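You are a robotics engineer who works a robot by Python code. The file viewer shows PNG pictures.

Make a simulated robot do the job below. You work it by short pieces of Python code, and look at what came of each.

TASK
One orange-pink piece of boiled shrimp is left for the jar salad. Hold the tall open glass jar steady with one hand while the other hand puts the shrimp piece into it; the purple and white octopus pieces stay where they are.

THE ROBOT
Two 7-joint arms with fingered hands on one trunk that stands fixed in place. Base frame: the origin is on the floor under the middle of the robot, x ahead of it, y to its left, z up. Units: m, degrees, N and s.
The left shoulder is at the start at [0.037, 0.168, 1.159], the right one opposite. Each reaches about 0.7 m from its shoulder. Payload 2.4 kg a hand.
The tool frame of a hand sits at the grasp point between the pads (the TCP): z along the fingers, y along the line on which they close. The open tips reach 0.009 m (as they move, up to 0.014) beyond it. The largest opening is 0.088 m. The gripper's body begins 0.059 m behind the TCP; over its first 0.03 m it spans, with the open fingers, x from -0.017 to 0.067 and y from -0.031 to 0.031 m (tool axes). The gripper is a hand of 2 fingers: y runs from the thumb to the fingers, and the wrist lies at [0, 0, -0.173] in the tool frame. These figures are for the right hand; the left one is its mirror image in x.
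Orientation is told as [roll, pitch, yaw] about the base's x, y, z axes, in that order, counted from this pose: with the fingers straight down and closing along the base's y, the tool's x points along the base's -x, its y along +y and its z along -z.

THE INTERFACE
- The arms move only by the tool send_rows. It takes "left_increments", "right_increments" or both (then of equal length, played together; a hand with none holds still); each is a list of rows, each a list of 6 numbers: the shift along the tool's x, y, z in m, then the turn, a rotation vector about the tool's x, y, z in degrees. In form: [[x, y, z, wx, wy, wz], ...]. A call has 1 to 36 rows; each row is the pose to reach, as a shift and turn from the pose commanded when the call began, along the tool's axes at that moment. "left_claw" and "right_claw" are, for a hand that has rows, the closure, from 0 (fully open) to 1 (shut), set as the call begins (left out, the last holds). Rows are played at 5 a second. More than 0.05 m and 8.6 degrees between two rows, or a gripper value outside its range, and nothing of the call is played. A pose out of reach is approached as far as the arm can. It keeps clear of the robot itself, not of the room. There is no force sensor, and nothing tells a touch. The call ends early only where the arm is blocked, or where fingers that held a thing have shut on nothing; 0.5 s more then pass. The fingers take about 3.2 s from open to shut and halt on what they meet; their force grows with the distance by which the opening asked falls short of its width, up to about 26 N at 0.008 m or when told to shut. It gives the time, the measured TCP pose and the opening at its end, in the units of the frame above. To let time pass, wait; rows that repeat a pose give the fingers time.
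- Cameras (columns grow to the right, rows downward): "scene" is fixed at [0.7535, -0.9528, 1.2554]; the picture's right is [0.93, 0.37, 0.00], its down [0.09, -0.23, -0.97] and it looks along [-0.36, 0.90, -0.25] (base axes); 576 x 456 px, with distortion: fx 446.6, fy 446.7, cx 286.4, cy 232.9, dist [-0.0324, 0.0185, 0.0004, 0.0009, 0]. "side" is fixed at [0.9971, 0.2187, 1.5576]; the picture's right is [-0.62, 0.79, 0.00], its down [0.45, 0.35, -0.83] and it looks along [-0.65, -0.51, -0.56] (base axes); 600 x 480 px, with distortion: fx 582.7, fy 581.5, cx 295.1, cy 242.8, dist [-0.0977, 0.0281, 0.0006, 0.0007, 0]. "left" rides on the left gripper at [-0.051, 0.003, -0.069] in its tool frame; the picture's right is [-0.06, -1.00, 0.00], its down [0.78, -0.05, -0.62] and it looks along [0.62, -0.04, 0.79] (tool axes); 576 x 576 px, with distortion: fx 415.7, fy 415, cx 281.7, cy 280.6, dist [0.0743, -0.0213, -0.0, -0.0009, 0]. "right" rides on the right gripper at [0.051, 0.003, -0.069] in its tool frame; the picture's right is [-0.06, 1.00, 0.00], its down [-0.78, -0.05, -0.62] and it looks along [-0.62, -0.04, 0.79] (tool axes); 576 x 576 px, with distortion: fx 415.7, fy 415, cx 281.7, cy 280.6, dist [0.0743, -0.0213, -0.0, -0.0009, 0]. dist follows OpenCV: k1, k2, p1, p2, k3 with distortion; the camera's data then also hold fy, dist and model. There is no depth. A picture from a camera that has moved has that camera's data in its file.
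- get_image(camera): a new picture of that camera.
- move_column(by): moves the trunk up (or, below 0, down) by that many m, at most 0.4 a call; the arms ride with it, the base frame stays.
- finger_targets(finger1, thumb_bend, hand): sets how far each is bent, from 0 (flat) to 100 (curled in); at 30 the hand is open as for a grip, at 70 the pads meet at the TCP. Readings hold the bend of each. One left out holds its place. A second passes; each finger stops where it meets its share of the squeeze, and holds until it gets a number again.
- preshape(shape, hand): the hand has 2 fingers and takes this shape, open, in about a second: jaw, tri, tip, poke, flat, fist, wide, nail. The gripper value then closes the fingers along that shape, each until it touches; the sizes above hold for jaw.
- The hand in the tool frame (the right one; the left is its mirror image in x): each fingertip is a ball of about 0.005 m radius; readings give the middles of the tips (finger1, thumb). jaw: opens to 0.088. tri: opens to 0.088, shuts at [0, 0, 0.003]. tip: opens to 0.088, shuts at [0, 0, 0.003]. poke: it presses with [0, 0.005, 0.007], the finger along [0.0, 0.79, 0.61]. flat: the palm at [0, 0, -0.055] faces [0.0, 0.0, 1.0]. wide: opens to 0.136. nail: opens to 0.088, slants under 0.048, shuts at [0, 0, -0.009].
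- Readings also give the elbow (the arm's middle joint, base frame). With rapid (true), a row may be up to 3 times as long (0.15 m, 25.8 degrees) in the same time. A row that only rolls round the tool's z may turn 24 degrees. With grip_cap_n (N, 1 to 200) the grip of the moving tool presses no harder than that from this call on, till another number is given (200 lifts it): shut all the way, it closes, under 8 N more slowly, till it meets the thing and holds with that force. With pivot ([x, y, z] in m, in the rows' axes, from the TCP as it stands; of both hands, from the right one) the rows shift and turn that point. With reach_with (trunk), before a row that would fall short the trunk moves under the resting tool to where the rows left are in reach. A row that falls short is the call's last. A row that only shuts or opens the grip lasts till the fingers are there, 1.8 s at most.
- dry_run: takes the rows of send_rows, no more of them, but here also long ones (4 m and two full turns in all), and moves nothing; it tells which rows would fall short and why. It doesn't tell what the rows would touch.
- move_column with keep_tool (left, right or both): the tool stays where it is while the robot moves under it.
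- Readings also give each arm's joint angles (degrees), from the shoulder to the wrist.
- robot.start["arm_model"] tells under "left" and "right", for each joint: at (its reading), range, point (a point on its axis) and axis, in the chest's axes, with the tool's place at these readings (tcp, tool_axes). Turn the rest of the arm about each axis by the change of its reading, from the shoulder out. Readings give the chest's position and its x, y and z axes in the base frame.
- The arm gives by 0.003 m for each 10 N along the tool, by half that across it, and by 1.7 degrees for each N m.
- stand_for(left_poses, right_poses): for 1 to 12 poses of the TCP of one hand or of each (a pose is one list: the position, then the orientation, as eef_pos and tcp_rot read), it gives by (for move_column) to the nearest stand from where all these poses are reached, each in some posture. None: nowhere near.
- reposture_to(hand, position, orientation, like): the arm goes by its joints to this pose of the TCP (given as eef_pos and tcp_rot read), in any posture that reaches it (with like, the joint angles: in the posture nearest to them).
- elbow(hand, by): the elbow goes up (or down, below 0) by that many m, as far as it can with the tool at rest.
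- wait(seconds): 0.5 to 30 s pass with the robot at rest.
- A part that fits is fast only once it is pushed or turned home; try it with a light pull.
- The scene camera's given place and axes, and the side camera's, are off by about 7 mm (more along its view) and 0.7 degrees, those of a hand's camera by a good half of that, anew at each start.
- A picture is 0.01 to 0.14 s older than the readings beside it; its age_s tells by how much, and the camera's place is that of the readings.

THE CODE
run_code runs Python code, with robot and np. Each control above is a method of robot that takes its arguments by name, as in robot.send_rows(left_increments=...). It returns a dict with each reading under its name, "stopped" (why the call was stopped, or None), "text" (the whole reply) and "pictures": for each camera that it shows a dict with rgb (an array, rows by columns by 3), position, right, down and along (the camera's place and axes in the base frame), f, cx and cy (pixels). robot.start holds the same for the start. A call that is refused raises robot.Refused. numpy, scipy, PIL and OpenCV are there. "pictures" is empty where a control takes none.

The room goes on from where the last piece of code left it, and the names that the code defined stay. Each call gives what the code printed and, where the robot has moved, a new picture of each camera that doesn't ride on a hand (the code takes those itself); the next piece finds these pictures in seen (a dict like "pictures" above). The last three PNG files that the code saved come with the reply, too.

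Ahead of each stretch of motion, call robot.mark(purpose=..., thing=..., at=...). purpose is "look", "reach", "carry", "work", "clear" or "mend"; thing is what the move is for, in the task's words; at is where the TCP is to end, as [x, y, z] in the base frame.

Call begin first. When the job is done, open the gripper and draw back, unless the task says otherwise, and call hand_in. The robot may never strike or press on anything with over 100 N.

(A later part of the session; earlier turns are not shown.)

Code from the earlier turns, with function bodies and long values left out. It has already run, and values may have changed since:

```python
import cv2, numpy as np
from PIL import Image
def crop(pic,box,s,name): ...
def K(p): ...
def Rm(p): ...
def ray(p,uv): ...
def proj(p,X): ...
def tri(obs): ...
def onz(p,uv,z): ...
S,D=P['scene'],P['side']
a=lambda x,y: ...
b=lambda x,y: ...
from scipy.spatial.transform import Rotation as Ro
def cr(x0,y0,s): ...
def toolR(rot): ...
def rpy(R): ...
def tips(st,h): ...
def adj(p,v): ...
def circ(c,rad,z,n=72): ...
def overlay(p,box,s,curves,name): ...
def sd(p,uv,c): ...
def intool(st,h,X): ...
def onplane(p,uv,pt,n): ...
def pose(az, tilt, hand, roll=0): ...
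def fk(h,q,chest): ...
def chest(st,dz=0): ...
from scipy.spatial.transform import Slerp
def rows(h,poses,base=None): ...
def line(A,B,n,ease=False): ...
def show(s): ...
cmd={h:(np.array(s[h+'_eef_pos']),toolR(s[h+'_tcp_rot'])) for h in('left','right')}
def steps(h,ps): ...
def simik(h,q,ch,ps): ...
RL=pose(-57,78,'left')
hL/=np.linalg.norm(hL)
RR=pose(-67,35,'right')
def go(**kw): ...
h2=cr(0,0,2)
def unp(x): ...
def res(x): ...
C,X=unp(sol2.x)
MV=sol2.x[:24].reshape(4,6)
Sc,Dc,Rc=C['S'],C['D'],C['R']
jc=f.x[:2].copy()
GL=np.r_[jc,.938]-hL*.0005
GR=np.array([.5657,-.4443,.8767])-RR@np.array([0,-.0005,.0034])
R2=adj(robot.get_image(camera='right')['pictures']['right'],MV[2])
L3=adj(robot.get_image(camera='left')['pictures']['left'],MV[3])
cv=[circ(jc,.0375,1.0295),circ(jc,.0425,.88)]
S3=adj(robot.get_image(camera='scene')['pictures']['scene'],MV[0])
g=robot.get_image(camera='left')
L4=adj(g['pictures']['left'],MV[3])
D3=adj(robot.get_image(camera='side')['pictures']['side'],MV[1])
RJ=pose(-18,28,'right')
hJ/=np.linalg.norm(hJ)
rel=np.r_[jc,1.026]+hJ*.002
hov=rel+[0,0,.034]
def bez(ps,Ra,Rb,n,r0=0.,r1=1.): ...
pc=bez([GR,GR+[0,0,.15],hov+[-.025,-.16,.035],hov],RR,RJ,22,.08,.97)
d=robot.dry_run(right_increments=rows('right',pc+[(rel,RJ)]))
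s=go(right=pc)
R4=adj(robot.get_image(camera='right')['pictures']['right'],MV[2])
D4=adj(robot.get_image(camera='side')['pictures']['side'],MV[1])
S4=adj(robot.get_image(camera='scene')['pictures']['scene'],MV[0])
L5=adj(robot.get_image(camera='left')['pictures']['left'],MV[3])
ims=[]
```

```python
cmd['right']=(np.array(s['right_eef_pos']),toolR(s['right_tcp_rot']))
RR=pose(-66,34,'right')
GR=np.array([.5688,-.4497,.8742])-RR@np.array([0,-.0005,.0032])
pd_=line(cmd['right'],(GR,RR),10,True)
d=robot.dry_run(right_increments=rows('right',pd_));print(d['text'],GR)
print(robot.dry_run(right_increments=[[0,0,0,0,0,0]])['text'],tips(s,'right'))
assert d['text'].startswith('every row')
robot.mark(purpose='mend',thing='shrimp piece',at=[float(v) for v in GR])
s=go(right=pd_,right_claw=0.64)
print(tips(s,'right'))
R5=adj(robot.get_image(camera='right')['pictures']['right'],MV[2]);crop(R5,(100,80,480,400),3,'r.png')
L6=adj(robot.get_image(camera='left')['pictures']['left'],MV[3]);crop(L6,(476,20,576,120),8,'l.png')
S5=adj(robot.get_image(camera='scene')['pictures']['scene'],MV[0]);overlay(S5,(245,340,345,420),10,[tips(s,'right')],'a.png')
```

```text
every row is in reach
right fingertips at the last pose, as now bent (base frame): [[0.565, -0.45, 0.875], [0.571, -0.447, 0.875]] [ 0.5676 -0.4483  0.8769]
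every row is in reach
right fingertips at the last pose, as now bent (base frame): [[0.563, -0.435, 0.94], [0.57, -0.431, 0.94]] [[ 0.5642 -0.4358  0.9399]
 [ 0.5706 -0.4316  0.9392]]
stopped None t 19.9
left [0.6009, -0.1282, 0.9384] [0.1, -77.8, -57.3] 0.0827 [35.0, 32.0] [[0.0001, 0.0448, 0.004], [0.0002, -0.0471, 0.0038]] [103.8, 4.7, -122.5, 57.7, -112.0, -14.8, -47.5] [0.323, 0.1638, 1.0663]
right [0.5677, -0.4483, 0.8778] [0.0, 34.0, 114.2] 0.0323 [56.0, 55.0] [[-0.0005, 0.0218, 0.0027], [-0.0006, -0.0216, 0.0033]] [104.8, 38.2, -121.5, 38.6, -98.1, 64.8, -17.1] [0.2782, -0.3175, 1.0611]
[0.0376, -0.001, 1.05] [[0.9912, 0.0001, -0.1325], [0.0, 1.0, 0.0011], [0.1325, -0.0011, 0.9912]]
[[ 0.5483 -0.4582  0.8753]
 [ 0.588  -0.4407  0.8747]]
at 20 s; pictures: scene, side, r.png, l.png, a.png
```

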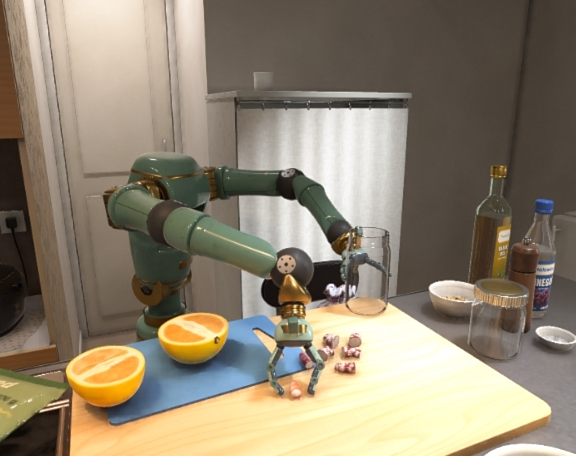

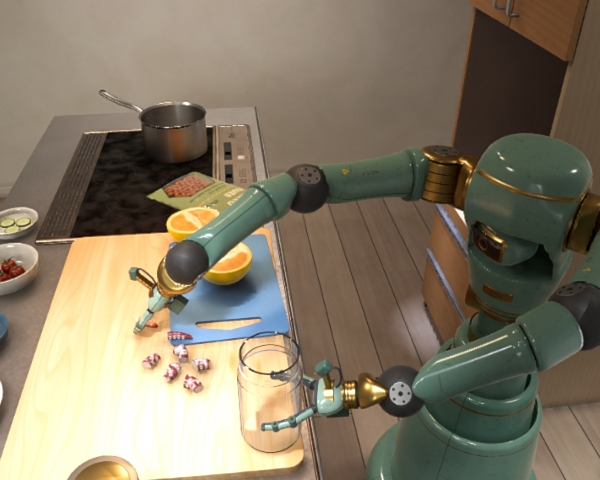

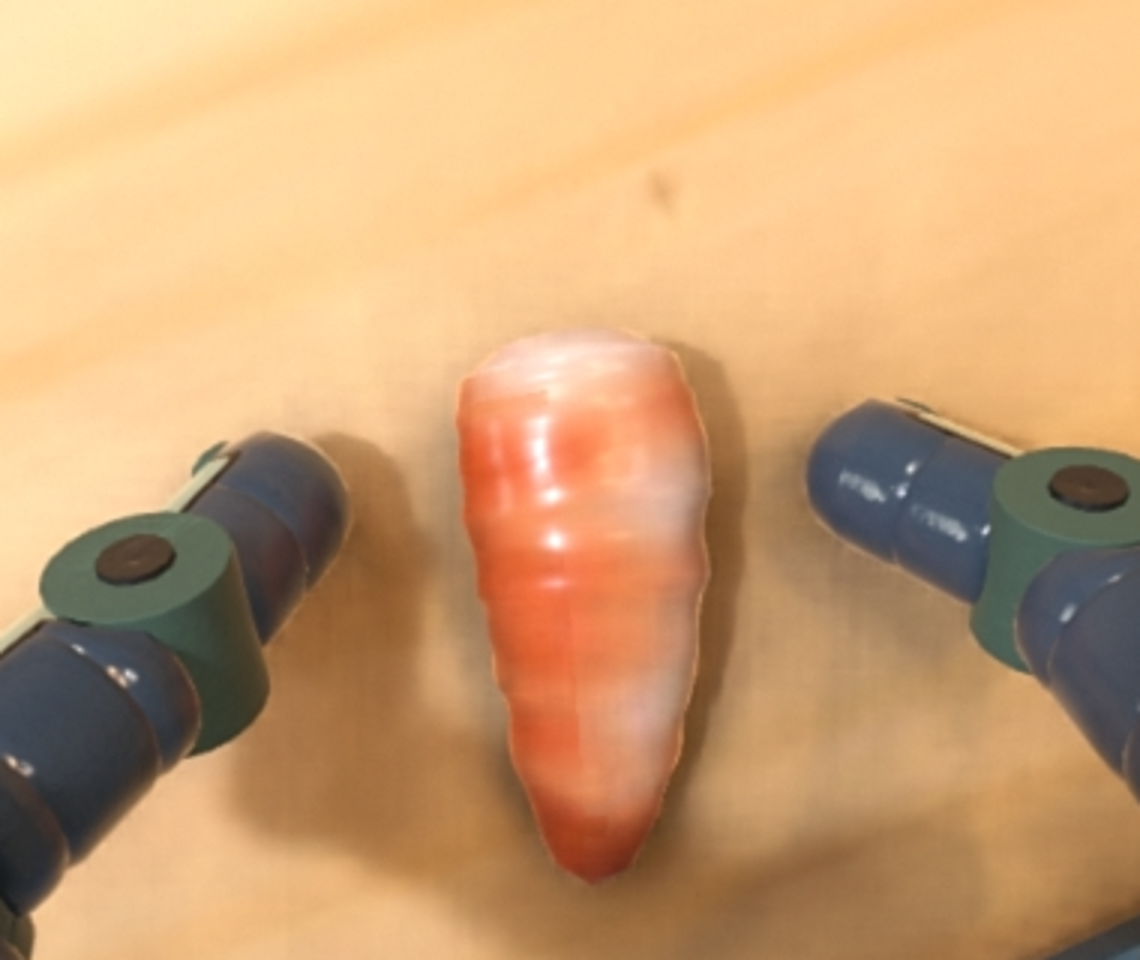

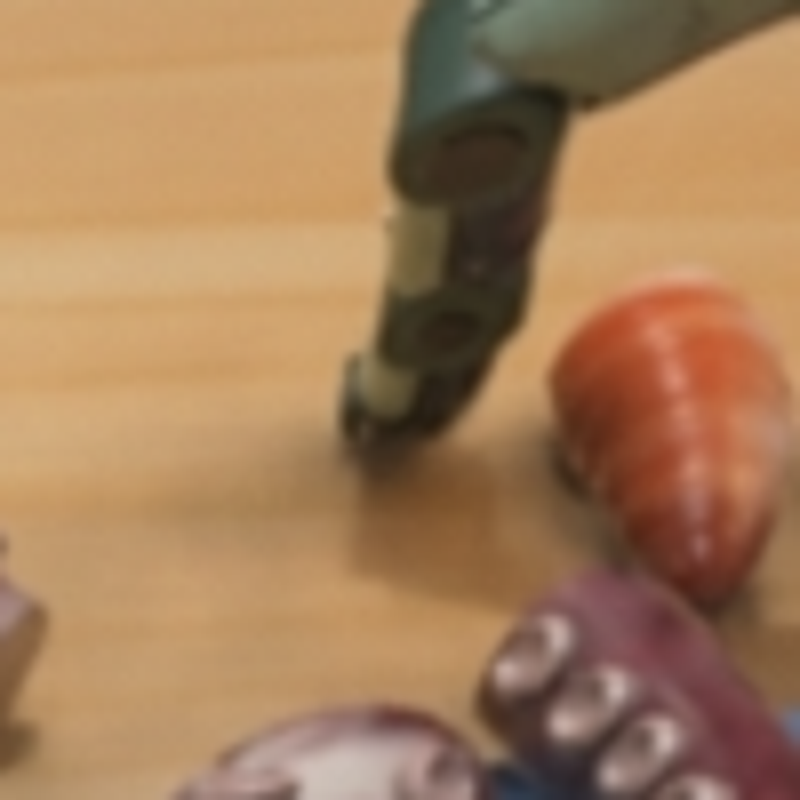

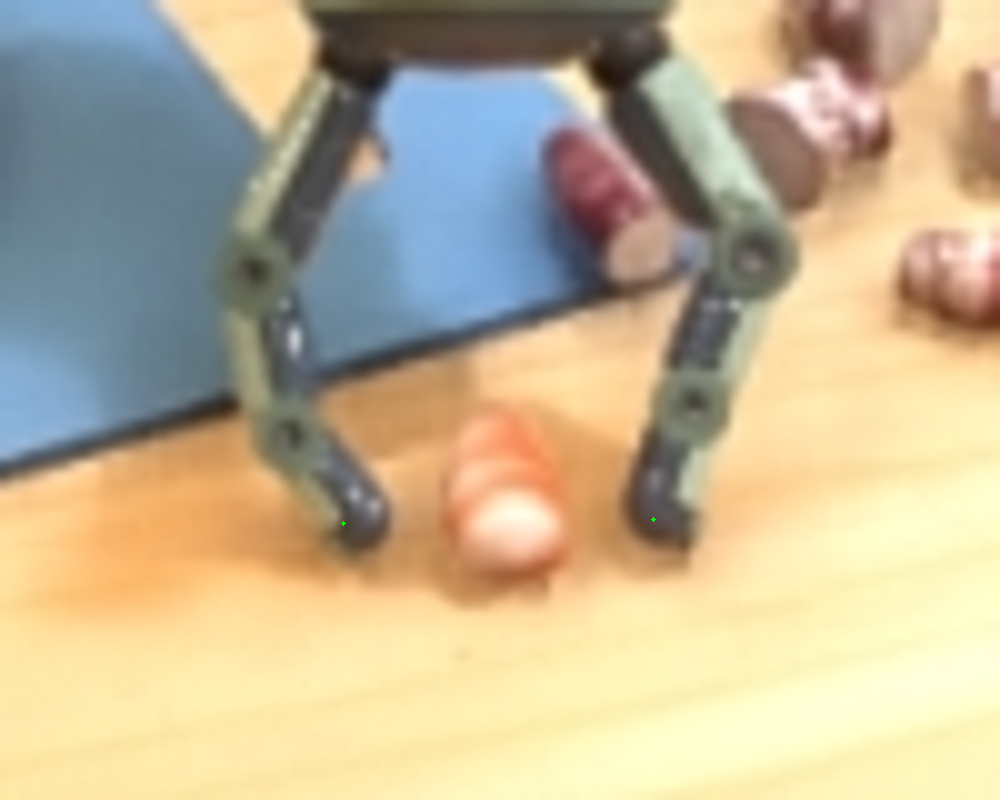

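```python
s=go(right=[cmd['right']],right_claw=1.0,grip_cap_n=3)
print(tips(s,'right'))
R6=adj(robot.get_image(camera='right')['pictures']['right'],MV[2]);crop(R6,(100,80,480,400),3,'r.png')
L7=adj(robot.get_image(camera='left')['pictures']['left'],MV[3]);crop(L7,(476,20,576,120),8,'l.png')
S6=adj(robot.get_image(camera='scene')['pictures']['scene'],MV[0]);overlay(S6,(245,340,345,420),10,[tips(s,'right')],'a.png')
```

```text
stopped None t 21.2
left [0.601, -0.1284, 0.9379] [0.1, -77.8, -57.3] 0.0839 [35.0, 31.0] [[0.0001, 0.0448, 0.004], [0.0001, -0.048, 0.0043]] [103.8, 4.8, -122.5, 57.7, -112.0, -14.8, -47.4] [0.323, 0.1638, 1.0663]
right [0.5677, -0.4482, 0.878] [-0.1, 34.0, 114.1] 0.0136 [64.0, 63.0] [[-0.0005, 0.0124, 0.0045], [0.0004, -0.0128, 0.0025]] [104.8, 38.3, -121.5, 38.6, -98.1, 64.7, -17.0] [0.2782, -0.3175, 1.0611]
[0.0375, -0.0008, 1.0499] [[0.9912, 0.0001, -0.1324], [0.0, 1.0, 0.0009], [0.1324, -0.0009, 0.9912]]
[[ 0.5573 -0.4552  0.874 ]
 [ 0.5801 -0.4445  0.8762]]
at 21 s; pictures: scene, side, r.png, l.png, a.png
```

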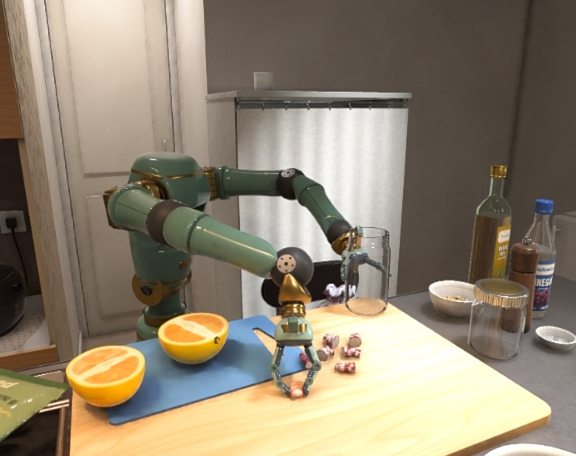

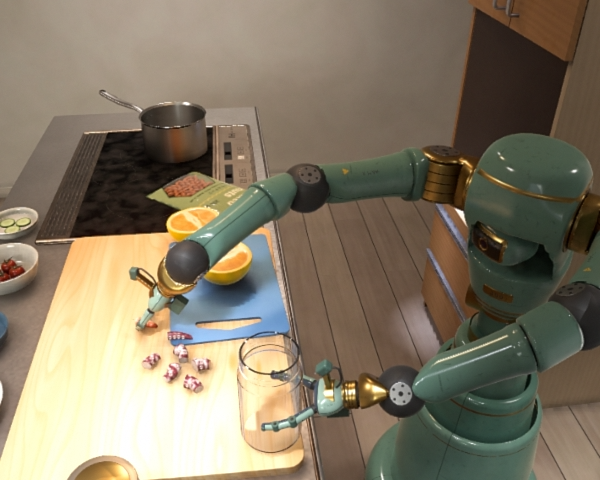

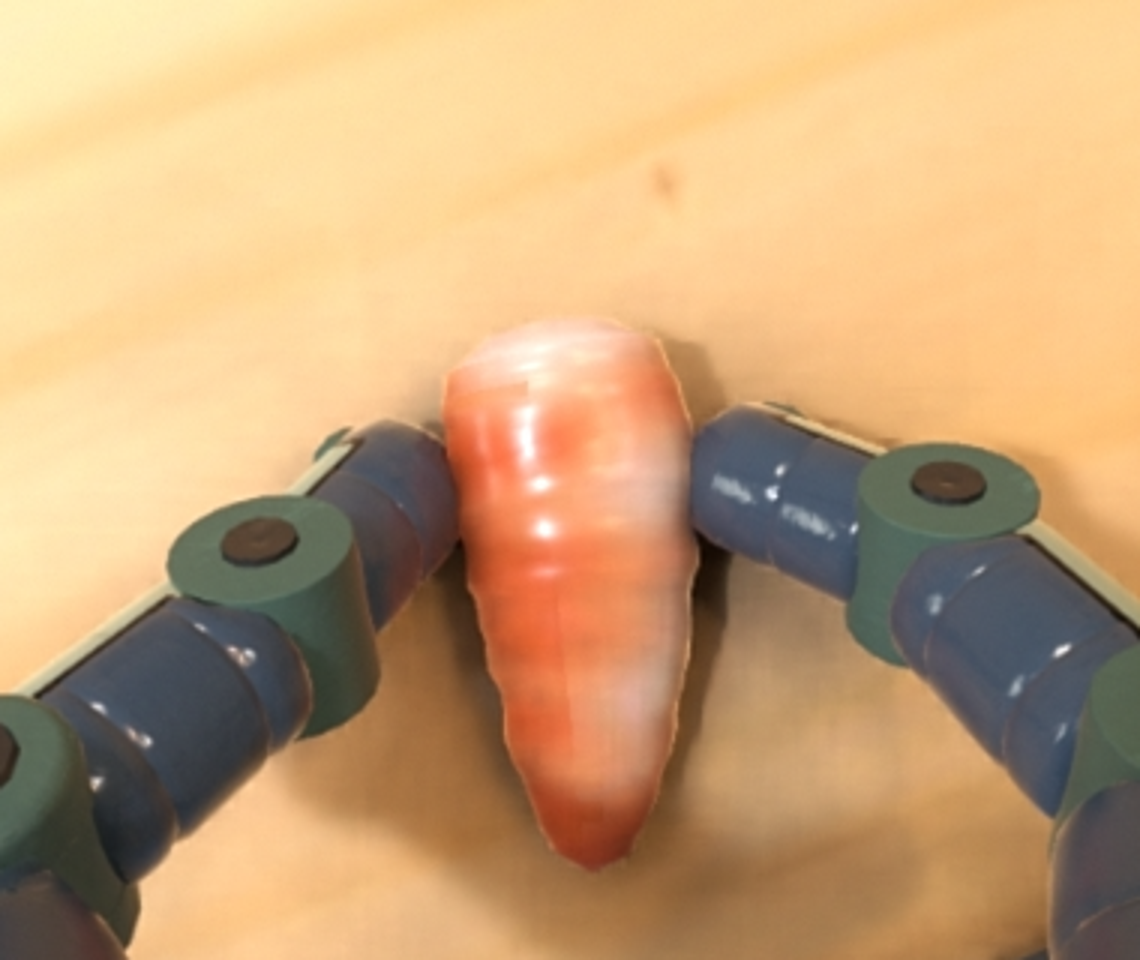

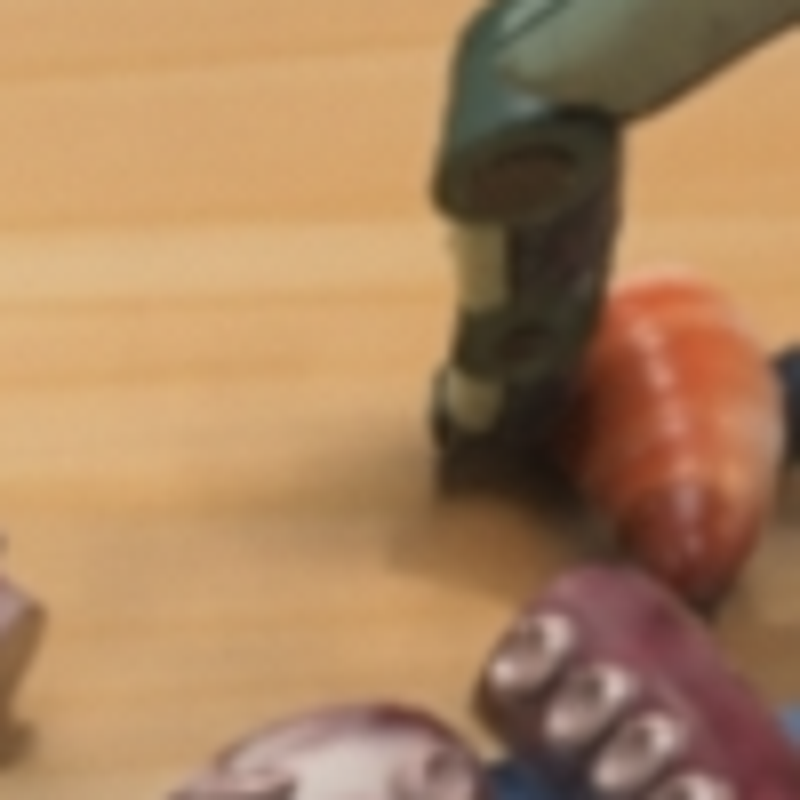

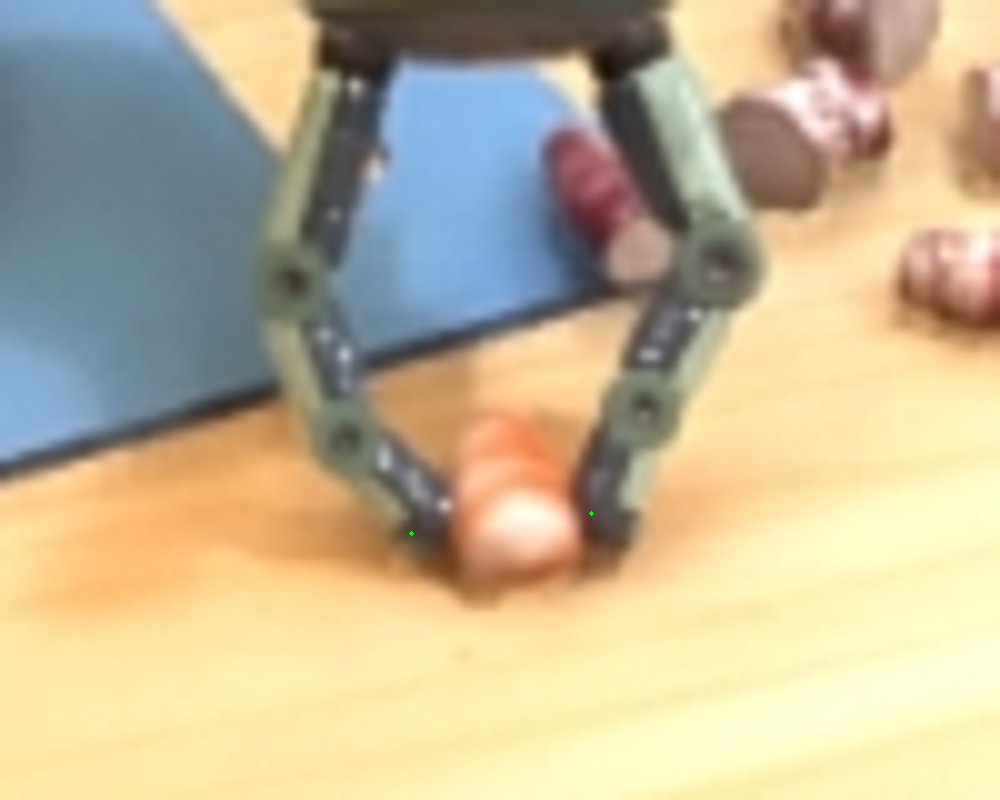

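```python
robot.mark(purpose='carry',thing='shrimp piece',at=[float(v) for v in rel])
s=go(right=[(GR+[0,0,z],RR) for z in(.003,.008,.015,.022)])
R7=adj(robot.get_image(camera='right')['pictures']['right'],MV[2]);crop(R7,(100,80,480,400),3,'r.png')
S7=adj(robot.get_image(camera='scene')['pictures']['scene'],MV[0]);overlay(S7,(245,330,345,410),10,[tips(s,'right')],'a.png')
R8=adj(robot.get_image(camera='right')['pictures']['right'],MV[2]);crop(R8,(100,80,480,400),3,'r2.png')
```

```text
stopped None t 22.4
left [0.6013, -0.1285, 0.9379] [0.3, -77.8, -57.3] 0.0833 [35.0, 32.0] [[0.0001, 0.0448, 0.004], [-0.0002, -0.0479, 0.0033]] [103.8, 4.8, -122.4, 57.8, -112.0, -14.7, -47.6] [0.323, 0.1638, 1.0663]
right [0.5653, -0.4471, 0.8979] [0.0, 34.0, 114.2] 0.0122 [63.0, 64.0] [[-0.0005, 0.0124, 0.0045], [0.0007, -0.0123, 0.0016]] [108.0, 39.2, -121.5, 40.8, -98.5, 67.3, -17.3] [0.2725, -0.3211, 1.0764]
[0.0377, -0.0011, 1.0499] [[0.9912, 0.0002, -0.1326], [0.0, 1.0, 0.0012], [0.1326, -0.0012, 0.9912]]
at 22 s; pictures: scene, side, r.png, a.png, r2.png
```

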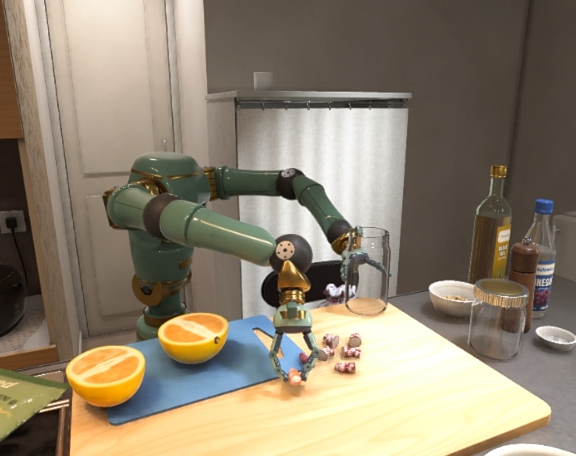

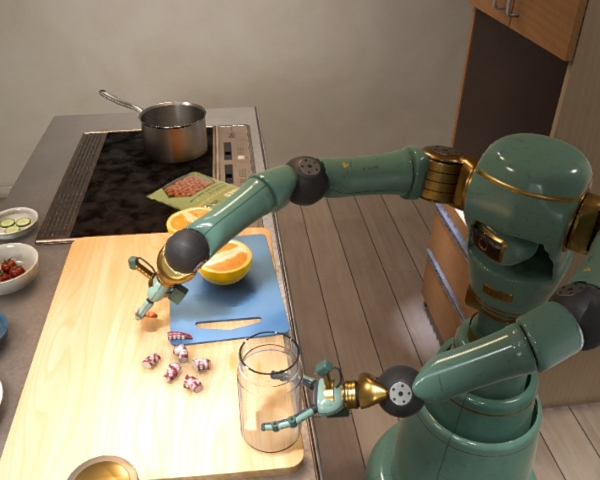

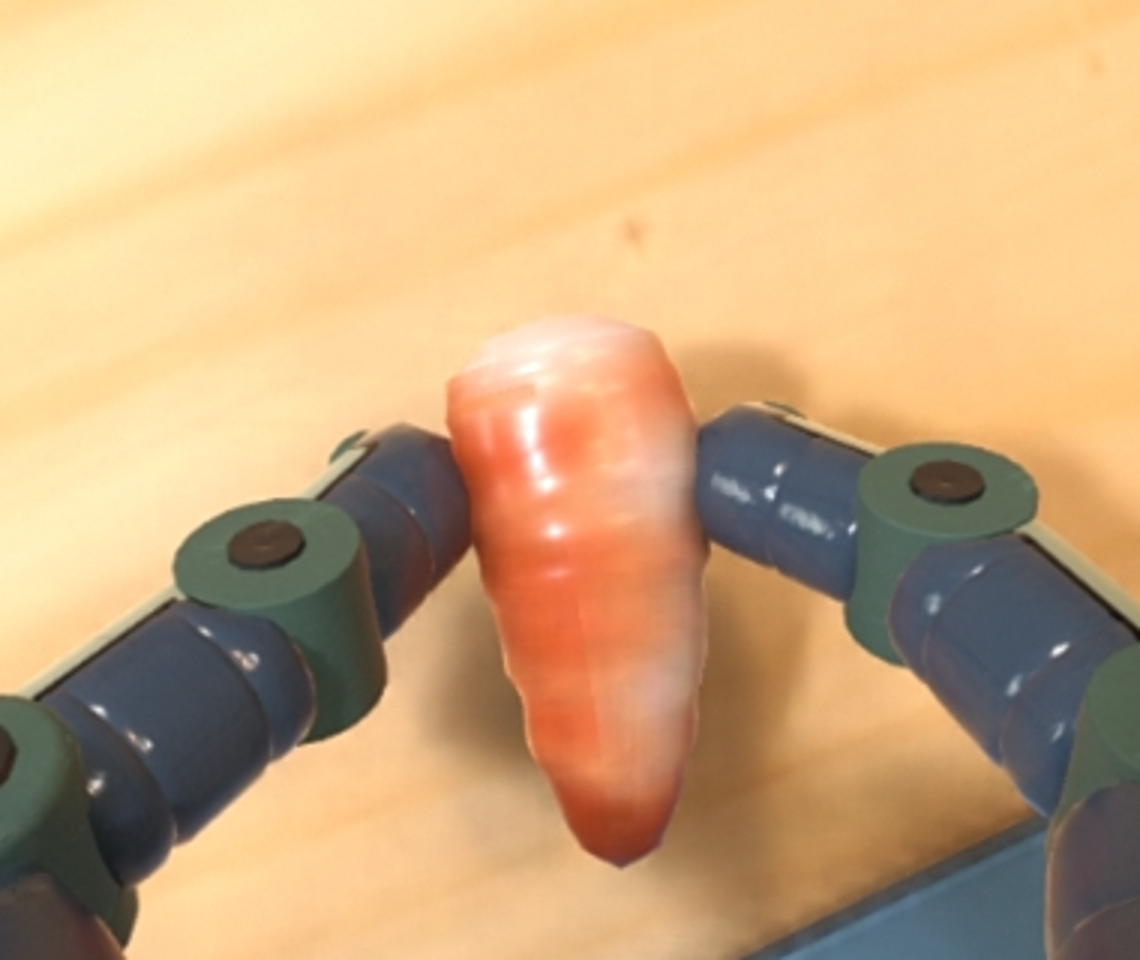

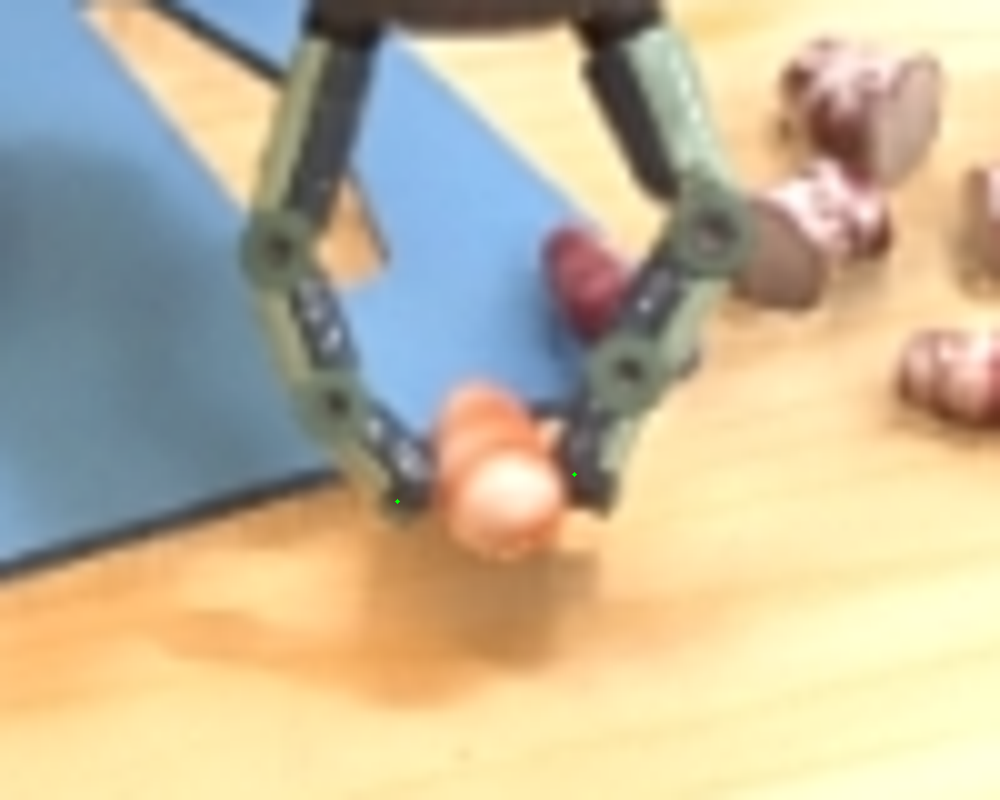

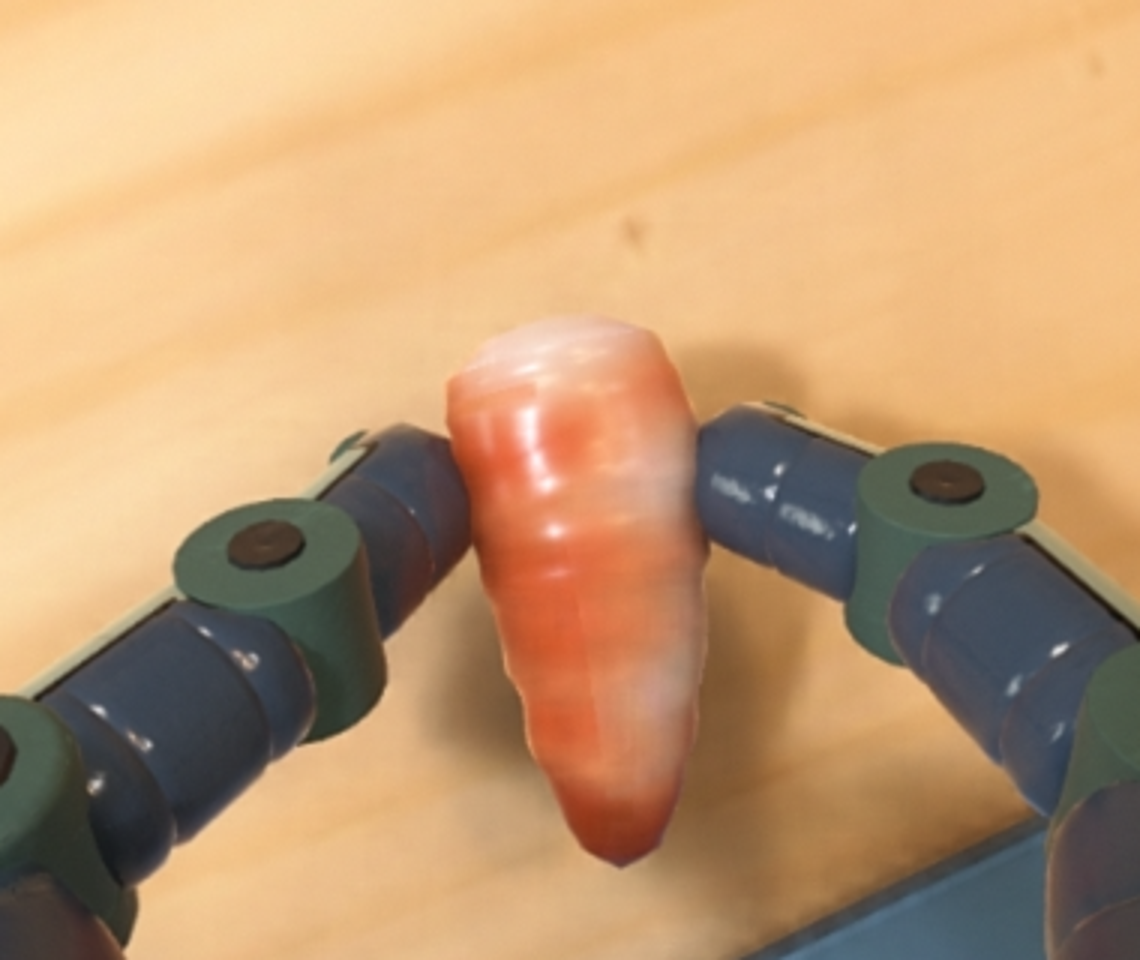

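```python
cmd['right']=((cmd['right'][0]+2*np.array(s['right_eef_pos']))/3,RR)
p0=cmd['right'][0]
rel=np.r_[jc+[0,-.0005],1.027]+hJ*.0045
pc=bez([p0,p0+[0,.02,.14],[.575,-.27,1.11],rel+[0,0,.105],rel],RR,RJ,21,.05,.88)
print(steps('right',pc));print([(round(float(np.linalg.norm(p[:2]-jc)),3),round(float(p[2]),3)) for p,R in pc])
rim=circ(jc,.0365,1.029,180)
balls=[((0,y,z),rr) for y,z,rr in[(.031,-.029,.007),(-.031,-.029,.007),(.021,-.01,.006),(-.021,-.01,.006),(.0125,.003,.006),(-.0125,.003,.006)]]+[((-.025,0,-.01),.004),((.006,0,.006),.009),((-.044,0,-.07),.02)]
cl=[min(np.linalg.norm(rim-(p+R@np.array(c)),axis=1).min()-rr-.002 for c,rr in balls) for p,R in pc];print(np.round(cl,3))
d=robot.dry_run(right_increments=rows('right',pc));print(d['text'])
assert d['text'].startswith('every row') and min(cl)>.005
s=go(right=pc)
R9=adj(robot.get_image(camera='right')['pictures']['right'],MV[2])
overlay(R9,(0,0,576,576),2,[circ(jc,.0375,1.0295),[np.r_[jc,1.0295]]],'r.png')
D5=adj(robot.get_image(camera='side')['pictures']['side'],MV[1]);overlay(D5,(200,250,380,470),5,[],'b.png')
S8=adj(robot.get_image(camera='scene')['pictures']['scene'],MV[0]);overlay(S8,(310,160,430,330),6,[],'a.png')
print(rel)
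```

```text
(np.float64(0.03583006319089042), np.float64(4.157914696224801))
[(0.32, 0.902), (0.318, 0.912), (0.313, 0.928), (0.306, 0.948), (0.294, 0.97), (0.277, 0.994), (0.255, 1.017), (0.228, 1.038), (0.198, 1.057), (0.165, 1.073), (0.133, 1.084), (0.102, 1.091), (0.073, 1.093), (0.05, 1.09), (0.031, 1.083), (0.018, 1.072), (0.009, 1.06), (0.006, 1.048), (0.005, 1.037), (0.005, 1.03), (0.005, 1.027)]
[0.218 0.212 0.203 0.193 0.18  0.165 0.149 0.133 0.119 0.107 0.091 0.073 0.058 0.05  0.04  0.032 0.024 0.016 0.009 0.009 0.009]
every row is in reach
right fingertips at the last pose, as now bent (base frame): [[0.604, -0.143, 1.025], [0.611, -0.12, 1.026]]
stopped None t 27.8
left [0.6012, -0.1282, 0.938] [0.4, -77.8, -57.4] 0.0833 [35.0, 32.0] [[-0.0007, 0.0426, 0.0037], [-0.0002, -0.0479, 0.0033]] [103.8, 4.8, -122.4, 57.7, -112.0, -14.7, -47.6] [0.323, 0.1638, 1.0663]
right [0.6065, -0.131, 1.0287] [-0.1, 28.1, 161.8] 0.0099 [64.0, 65.0] [[-0.0005, 0.0124, 0.0045], [0.0002, -0.0125, 0.0041]] [121.4, 15.4, -109.4, 49.9, -86.1, 77.3, -38.7] [0.2987, -0.2157, 1.1525]
[0.0378, -0.0003, 1.05] [[0.9912, 0.0001, -0.1327], [0.0, 1.0, 0.0005], [0.1327, -0.0005, 0.9912]]
[ 0.6055 -0.1312  1.027 ]
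at 28 s; pictures: scene, side, r.png, b.png, a.png
```

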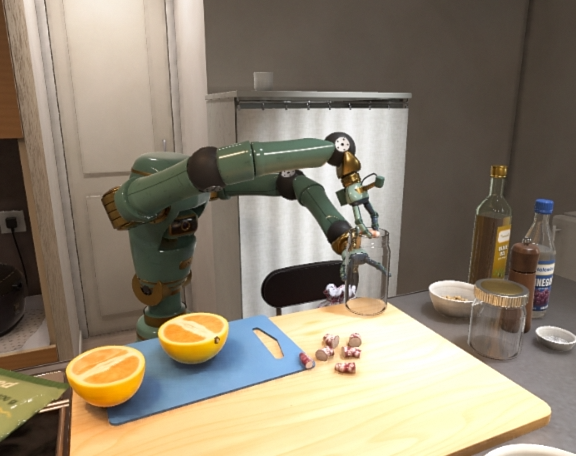

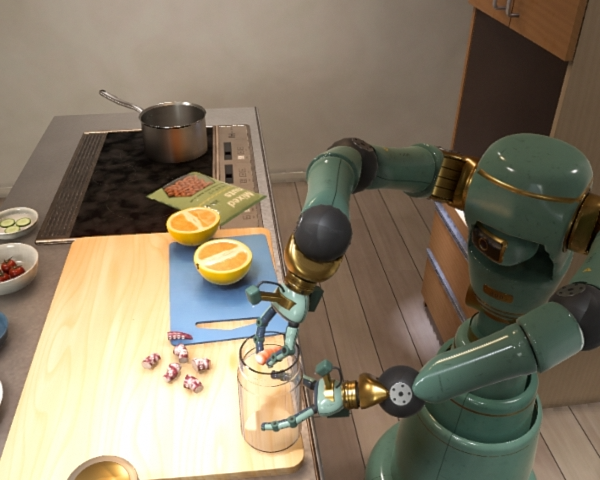

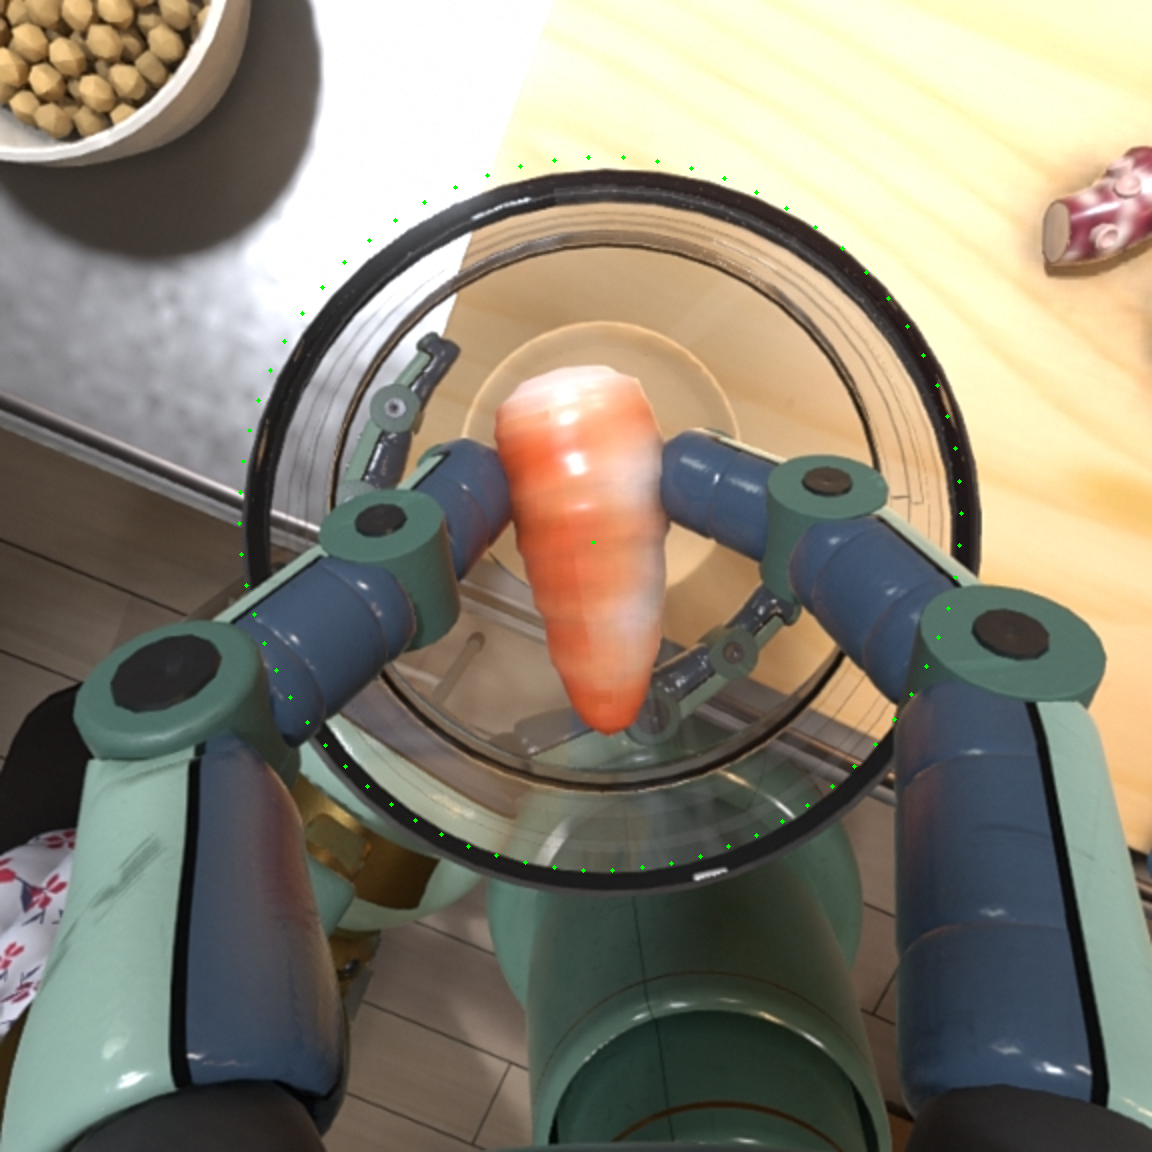

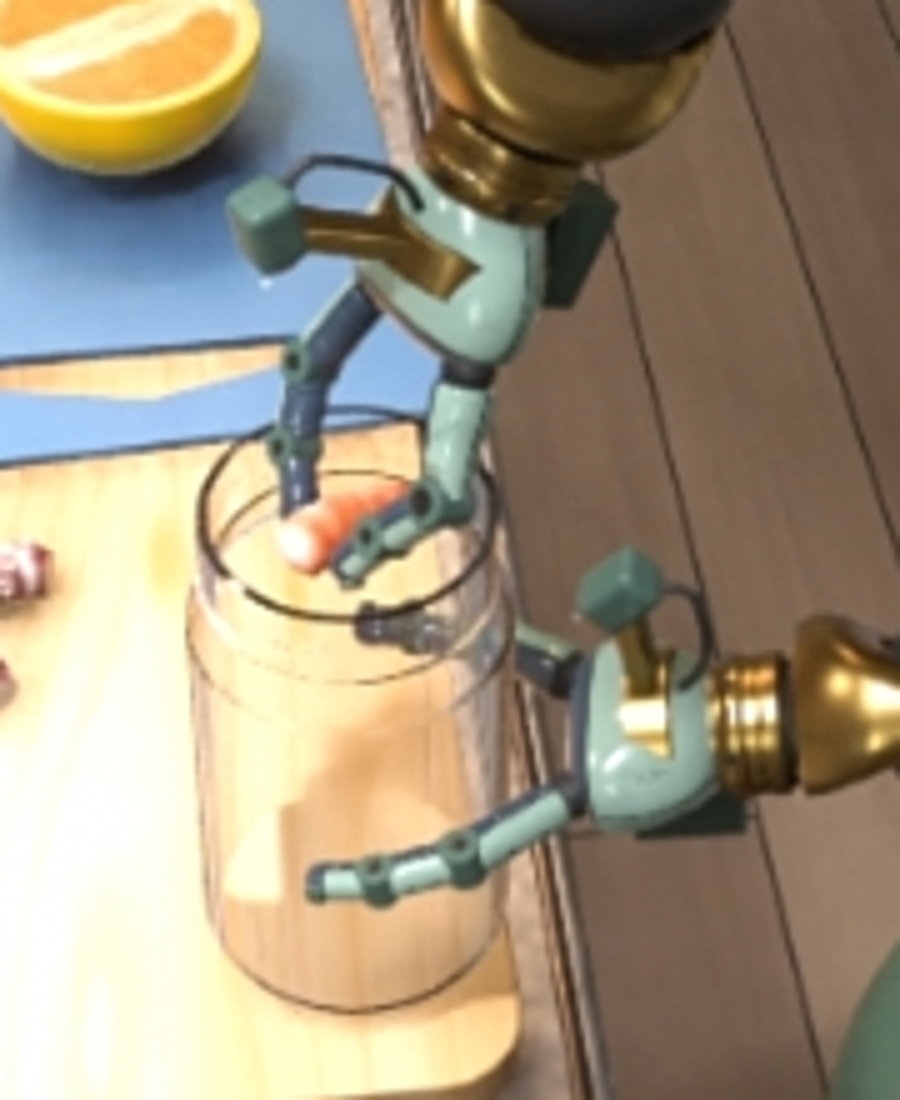

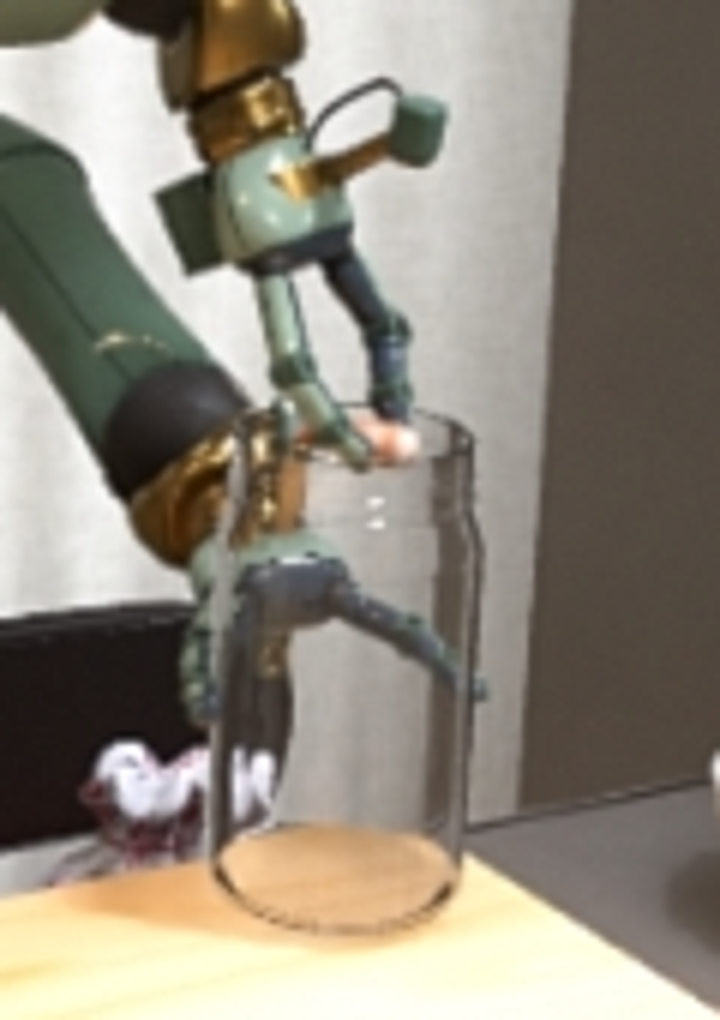

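```python
robot.mark(purpose='clear',thing='shrimp piece',at=[float(v) for v in rel])
s=go(right=[cmd['right']],right_claw=0.70)
R10=adj(robot.get_image(camera='right')['pictures']['right'],MV[2]);L8=adj(robot.get_image(camera='left')['pictures']['left'],MV[3])
Image.fromarray(np.hstack([R10['rgb'],L8['rgb']])).save('r.png')
D6=adj(robot.get_image(camera='side')['pictures']['side'],MV[1]);overlay(D6,(200,250,380,470),5,[],'b.png')
```

```text
stopped None t 28.8
left [0.6012, -0.1282, 0.938] [0.4, -77.8, -57.4] 0.0833 [35.0, 32.0] [[-0.0007, 0.0426, 0.0037], [-0.0002, -0.0479, 0.0033]] [103.8, 4.8, -122.4, 57.7, -112.0, -14.7, -47.6] [0.323, 0.1638, 1.0663]
right [0.6071, -0.132, 1.0292] [-0.1, 28.1, 161.8] 0.028 [57.0, 57.0] [[-0.0002, 0.0187, 0.0039], [-0.0009, -0.0195, 0.0035]] [121.3, 15.5, -109.4, 50.1, -86.2, 77.2, -38.6] [0.2987, -0.2157, 1.1525]
[0.0378, -0.0003, 1.05] [[0.9912, 0.0001, -0.1327], [0.0, 1.0, 0.0005], [0.1327, -0.0005, 0.9912]]
at 29 s; pictures: scene, side, r.png, b.png
```

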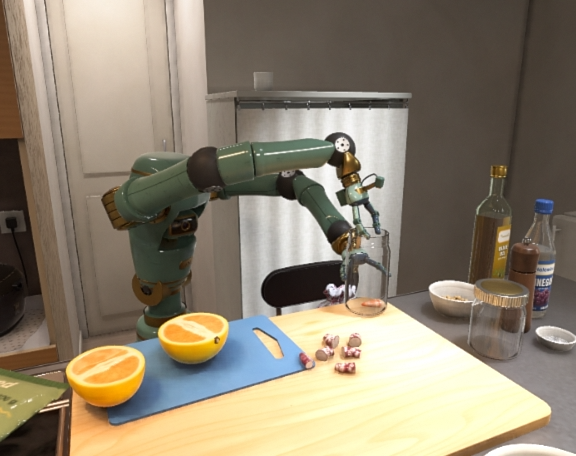

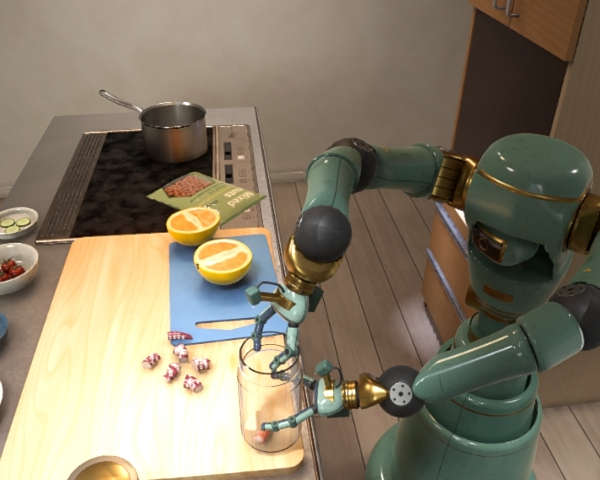

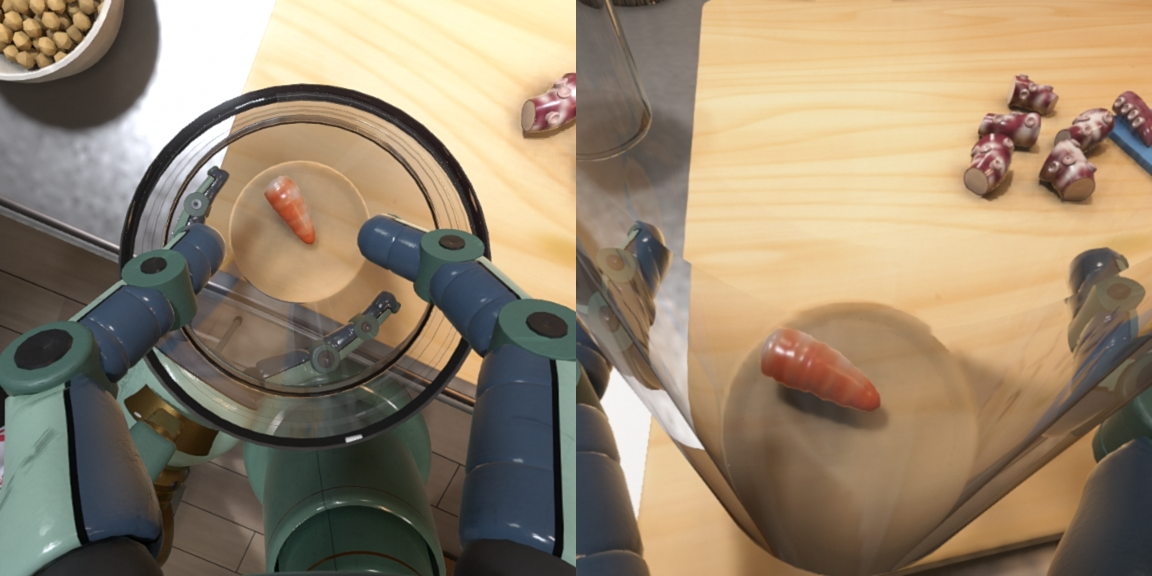

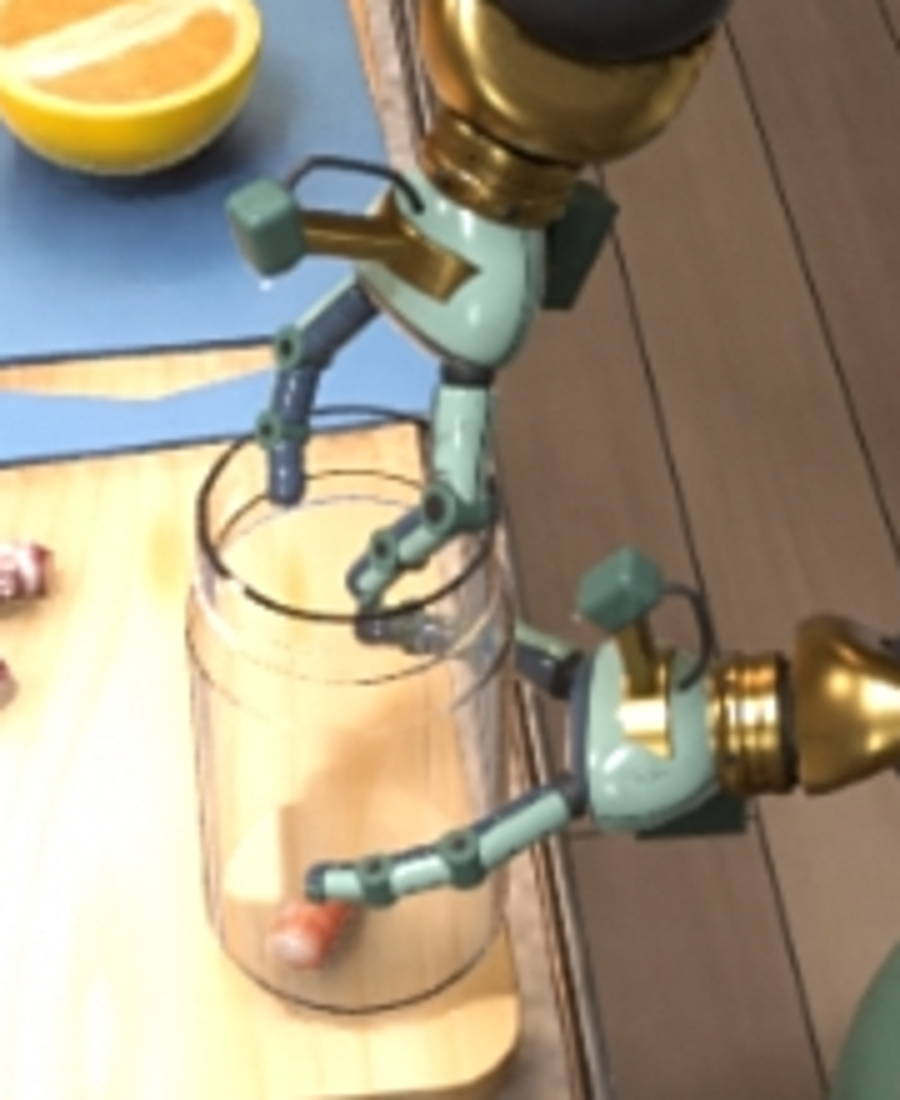

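```python
up=rel+[-.018,0,.045];endR=np.array([.50,-.24,1.12]);endL=GL-hL*.14+[0,0,.04]
p1=line(cmd['right'],(up,RJ),4,True)
p2=line((up,RJ),(endR,pose(-28,30,'right')),13,True)
q2=[cmd['left']]*4+line(cmd['left'],(endL,RL),9,True)
d=robot.dry_run(right_increments=rows('right',p1+p2),left_increments=rows('left',[cmd['left']]*4+q2));print(d['text'])
assert d['text'].startswith('every row')
robot.mark(purpose='clear',thing='shrimp piece',at=[float(v) for v in up])
s=go(right=p1)
assert s['stopped'] is None
robot.mark(purpose='clear',thing='tall open glass jar',at=[float(v) for v in endL])
s=go(right=p2,left=q2,right_claw=0.0,left_claw=0.0)
De=robot.get_image(camera='side')['pictures']['side'];Se=robot.get_image(camera='scene')['pictures']['scene']
Image.fromarray(np.hstack([D['rgb'][290:470,120:330],De['rgb'][290:470,120:330]])).resize((1260,540),Image.BICUBIC).save('b.png')
Image.fromarray(np.hstack([S['rgb'][210:420,260:420],Se['rgb'][210:420,260:420]])).resize((1280,840),Image.BICUBIC).save('a.png')
Image.fromarray(robot.get_image(camera='left')['pictures']['left']['rgb']).save('l.png')
```

```text
every row is in reach
left fingertips at the last pose, as now bent (base frame): [[0.562, 0.009, 0.978], [0.485, -0.039, 0.978]]
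right fingertips at the last pose, as now bent (base frame): [[0.493, -0.257, 1.118], [0.511, -0.224, 1.118]]
stopped None t 30.1
left [0.6012, -0.1282, 0.9379] [0.4, -77.8, -57.4] 0.0833 [35.0, 32.0] [[-0.0007, 0.0426, 0.0037], [-0.0002, -0.0479, 0.0033]] [103.8, 4.7, -122.4, 57.7, -112.0, -14.7, -47.5] [0.323, 0.1638, 1.0663]
right [0.5873, -0.1295, 1.0723] [-0.1, 28.1, 161.8] 0.0276 [58.0, 57.0] [[-0.0002, 0.0187, 0.0039], [-0.0009, -0.0195, 0.0035]] [126.7, 16.8, -107.8, 52.7, -84.7, 82.4, -38.4] [0.2874, -0.2232, 1.1717]
[0.0377, -0.0003, 1.05] [[0.9912, 0.0001, -0.1326], [0.0, 1.0, 0.0005], [0.1326, -0.0005, 0.9912]]
stopped None t 33.9
left [0.5242, -0.0105, 0.9781] [0.0, -77.8, -57.1] 0.1359 [0.0, 0.0] [[0.0005, 0.0732, -0.0137], [-0.0002, -0.0729, -0.0141]] [102.7, 40.9, -103.7, 99.2, -110.1, 1.5, -67.5] [0.2709, 0.3229, 1.0623]
right [0.4984, -0.2412, 1.1216] [0.0, 29.8, 151.9] 0.0877 [30.0, 30.0] [[-0.0002, 0.0479, 0.0042], [0.0009, -0.0501, 0.003]] [140.9, 41.4, -109.2, 80.8, -87.4, 92.3, -28.2] [0.2174, -0.327, 1.1905]
[0.0368, -0.0001, 1.05] [[0.9913, 0.0, -0.1318], [0.0, 1.0, 0.0003], [0.1318, -0.0003, 0.9913]]
at 34 s; pictures: scene, side, b.png, a.png, l.png
```

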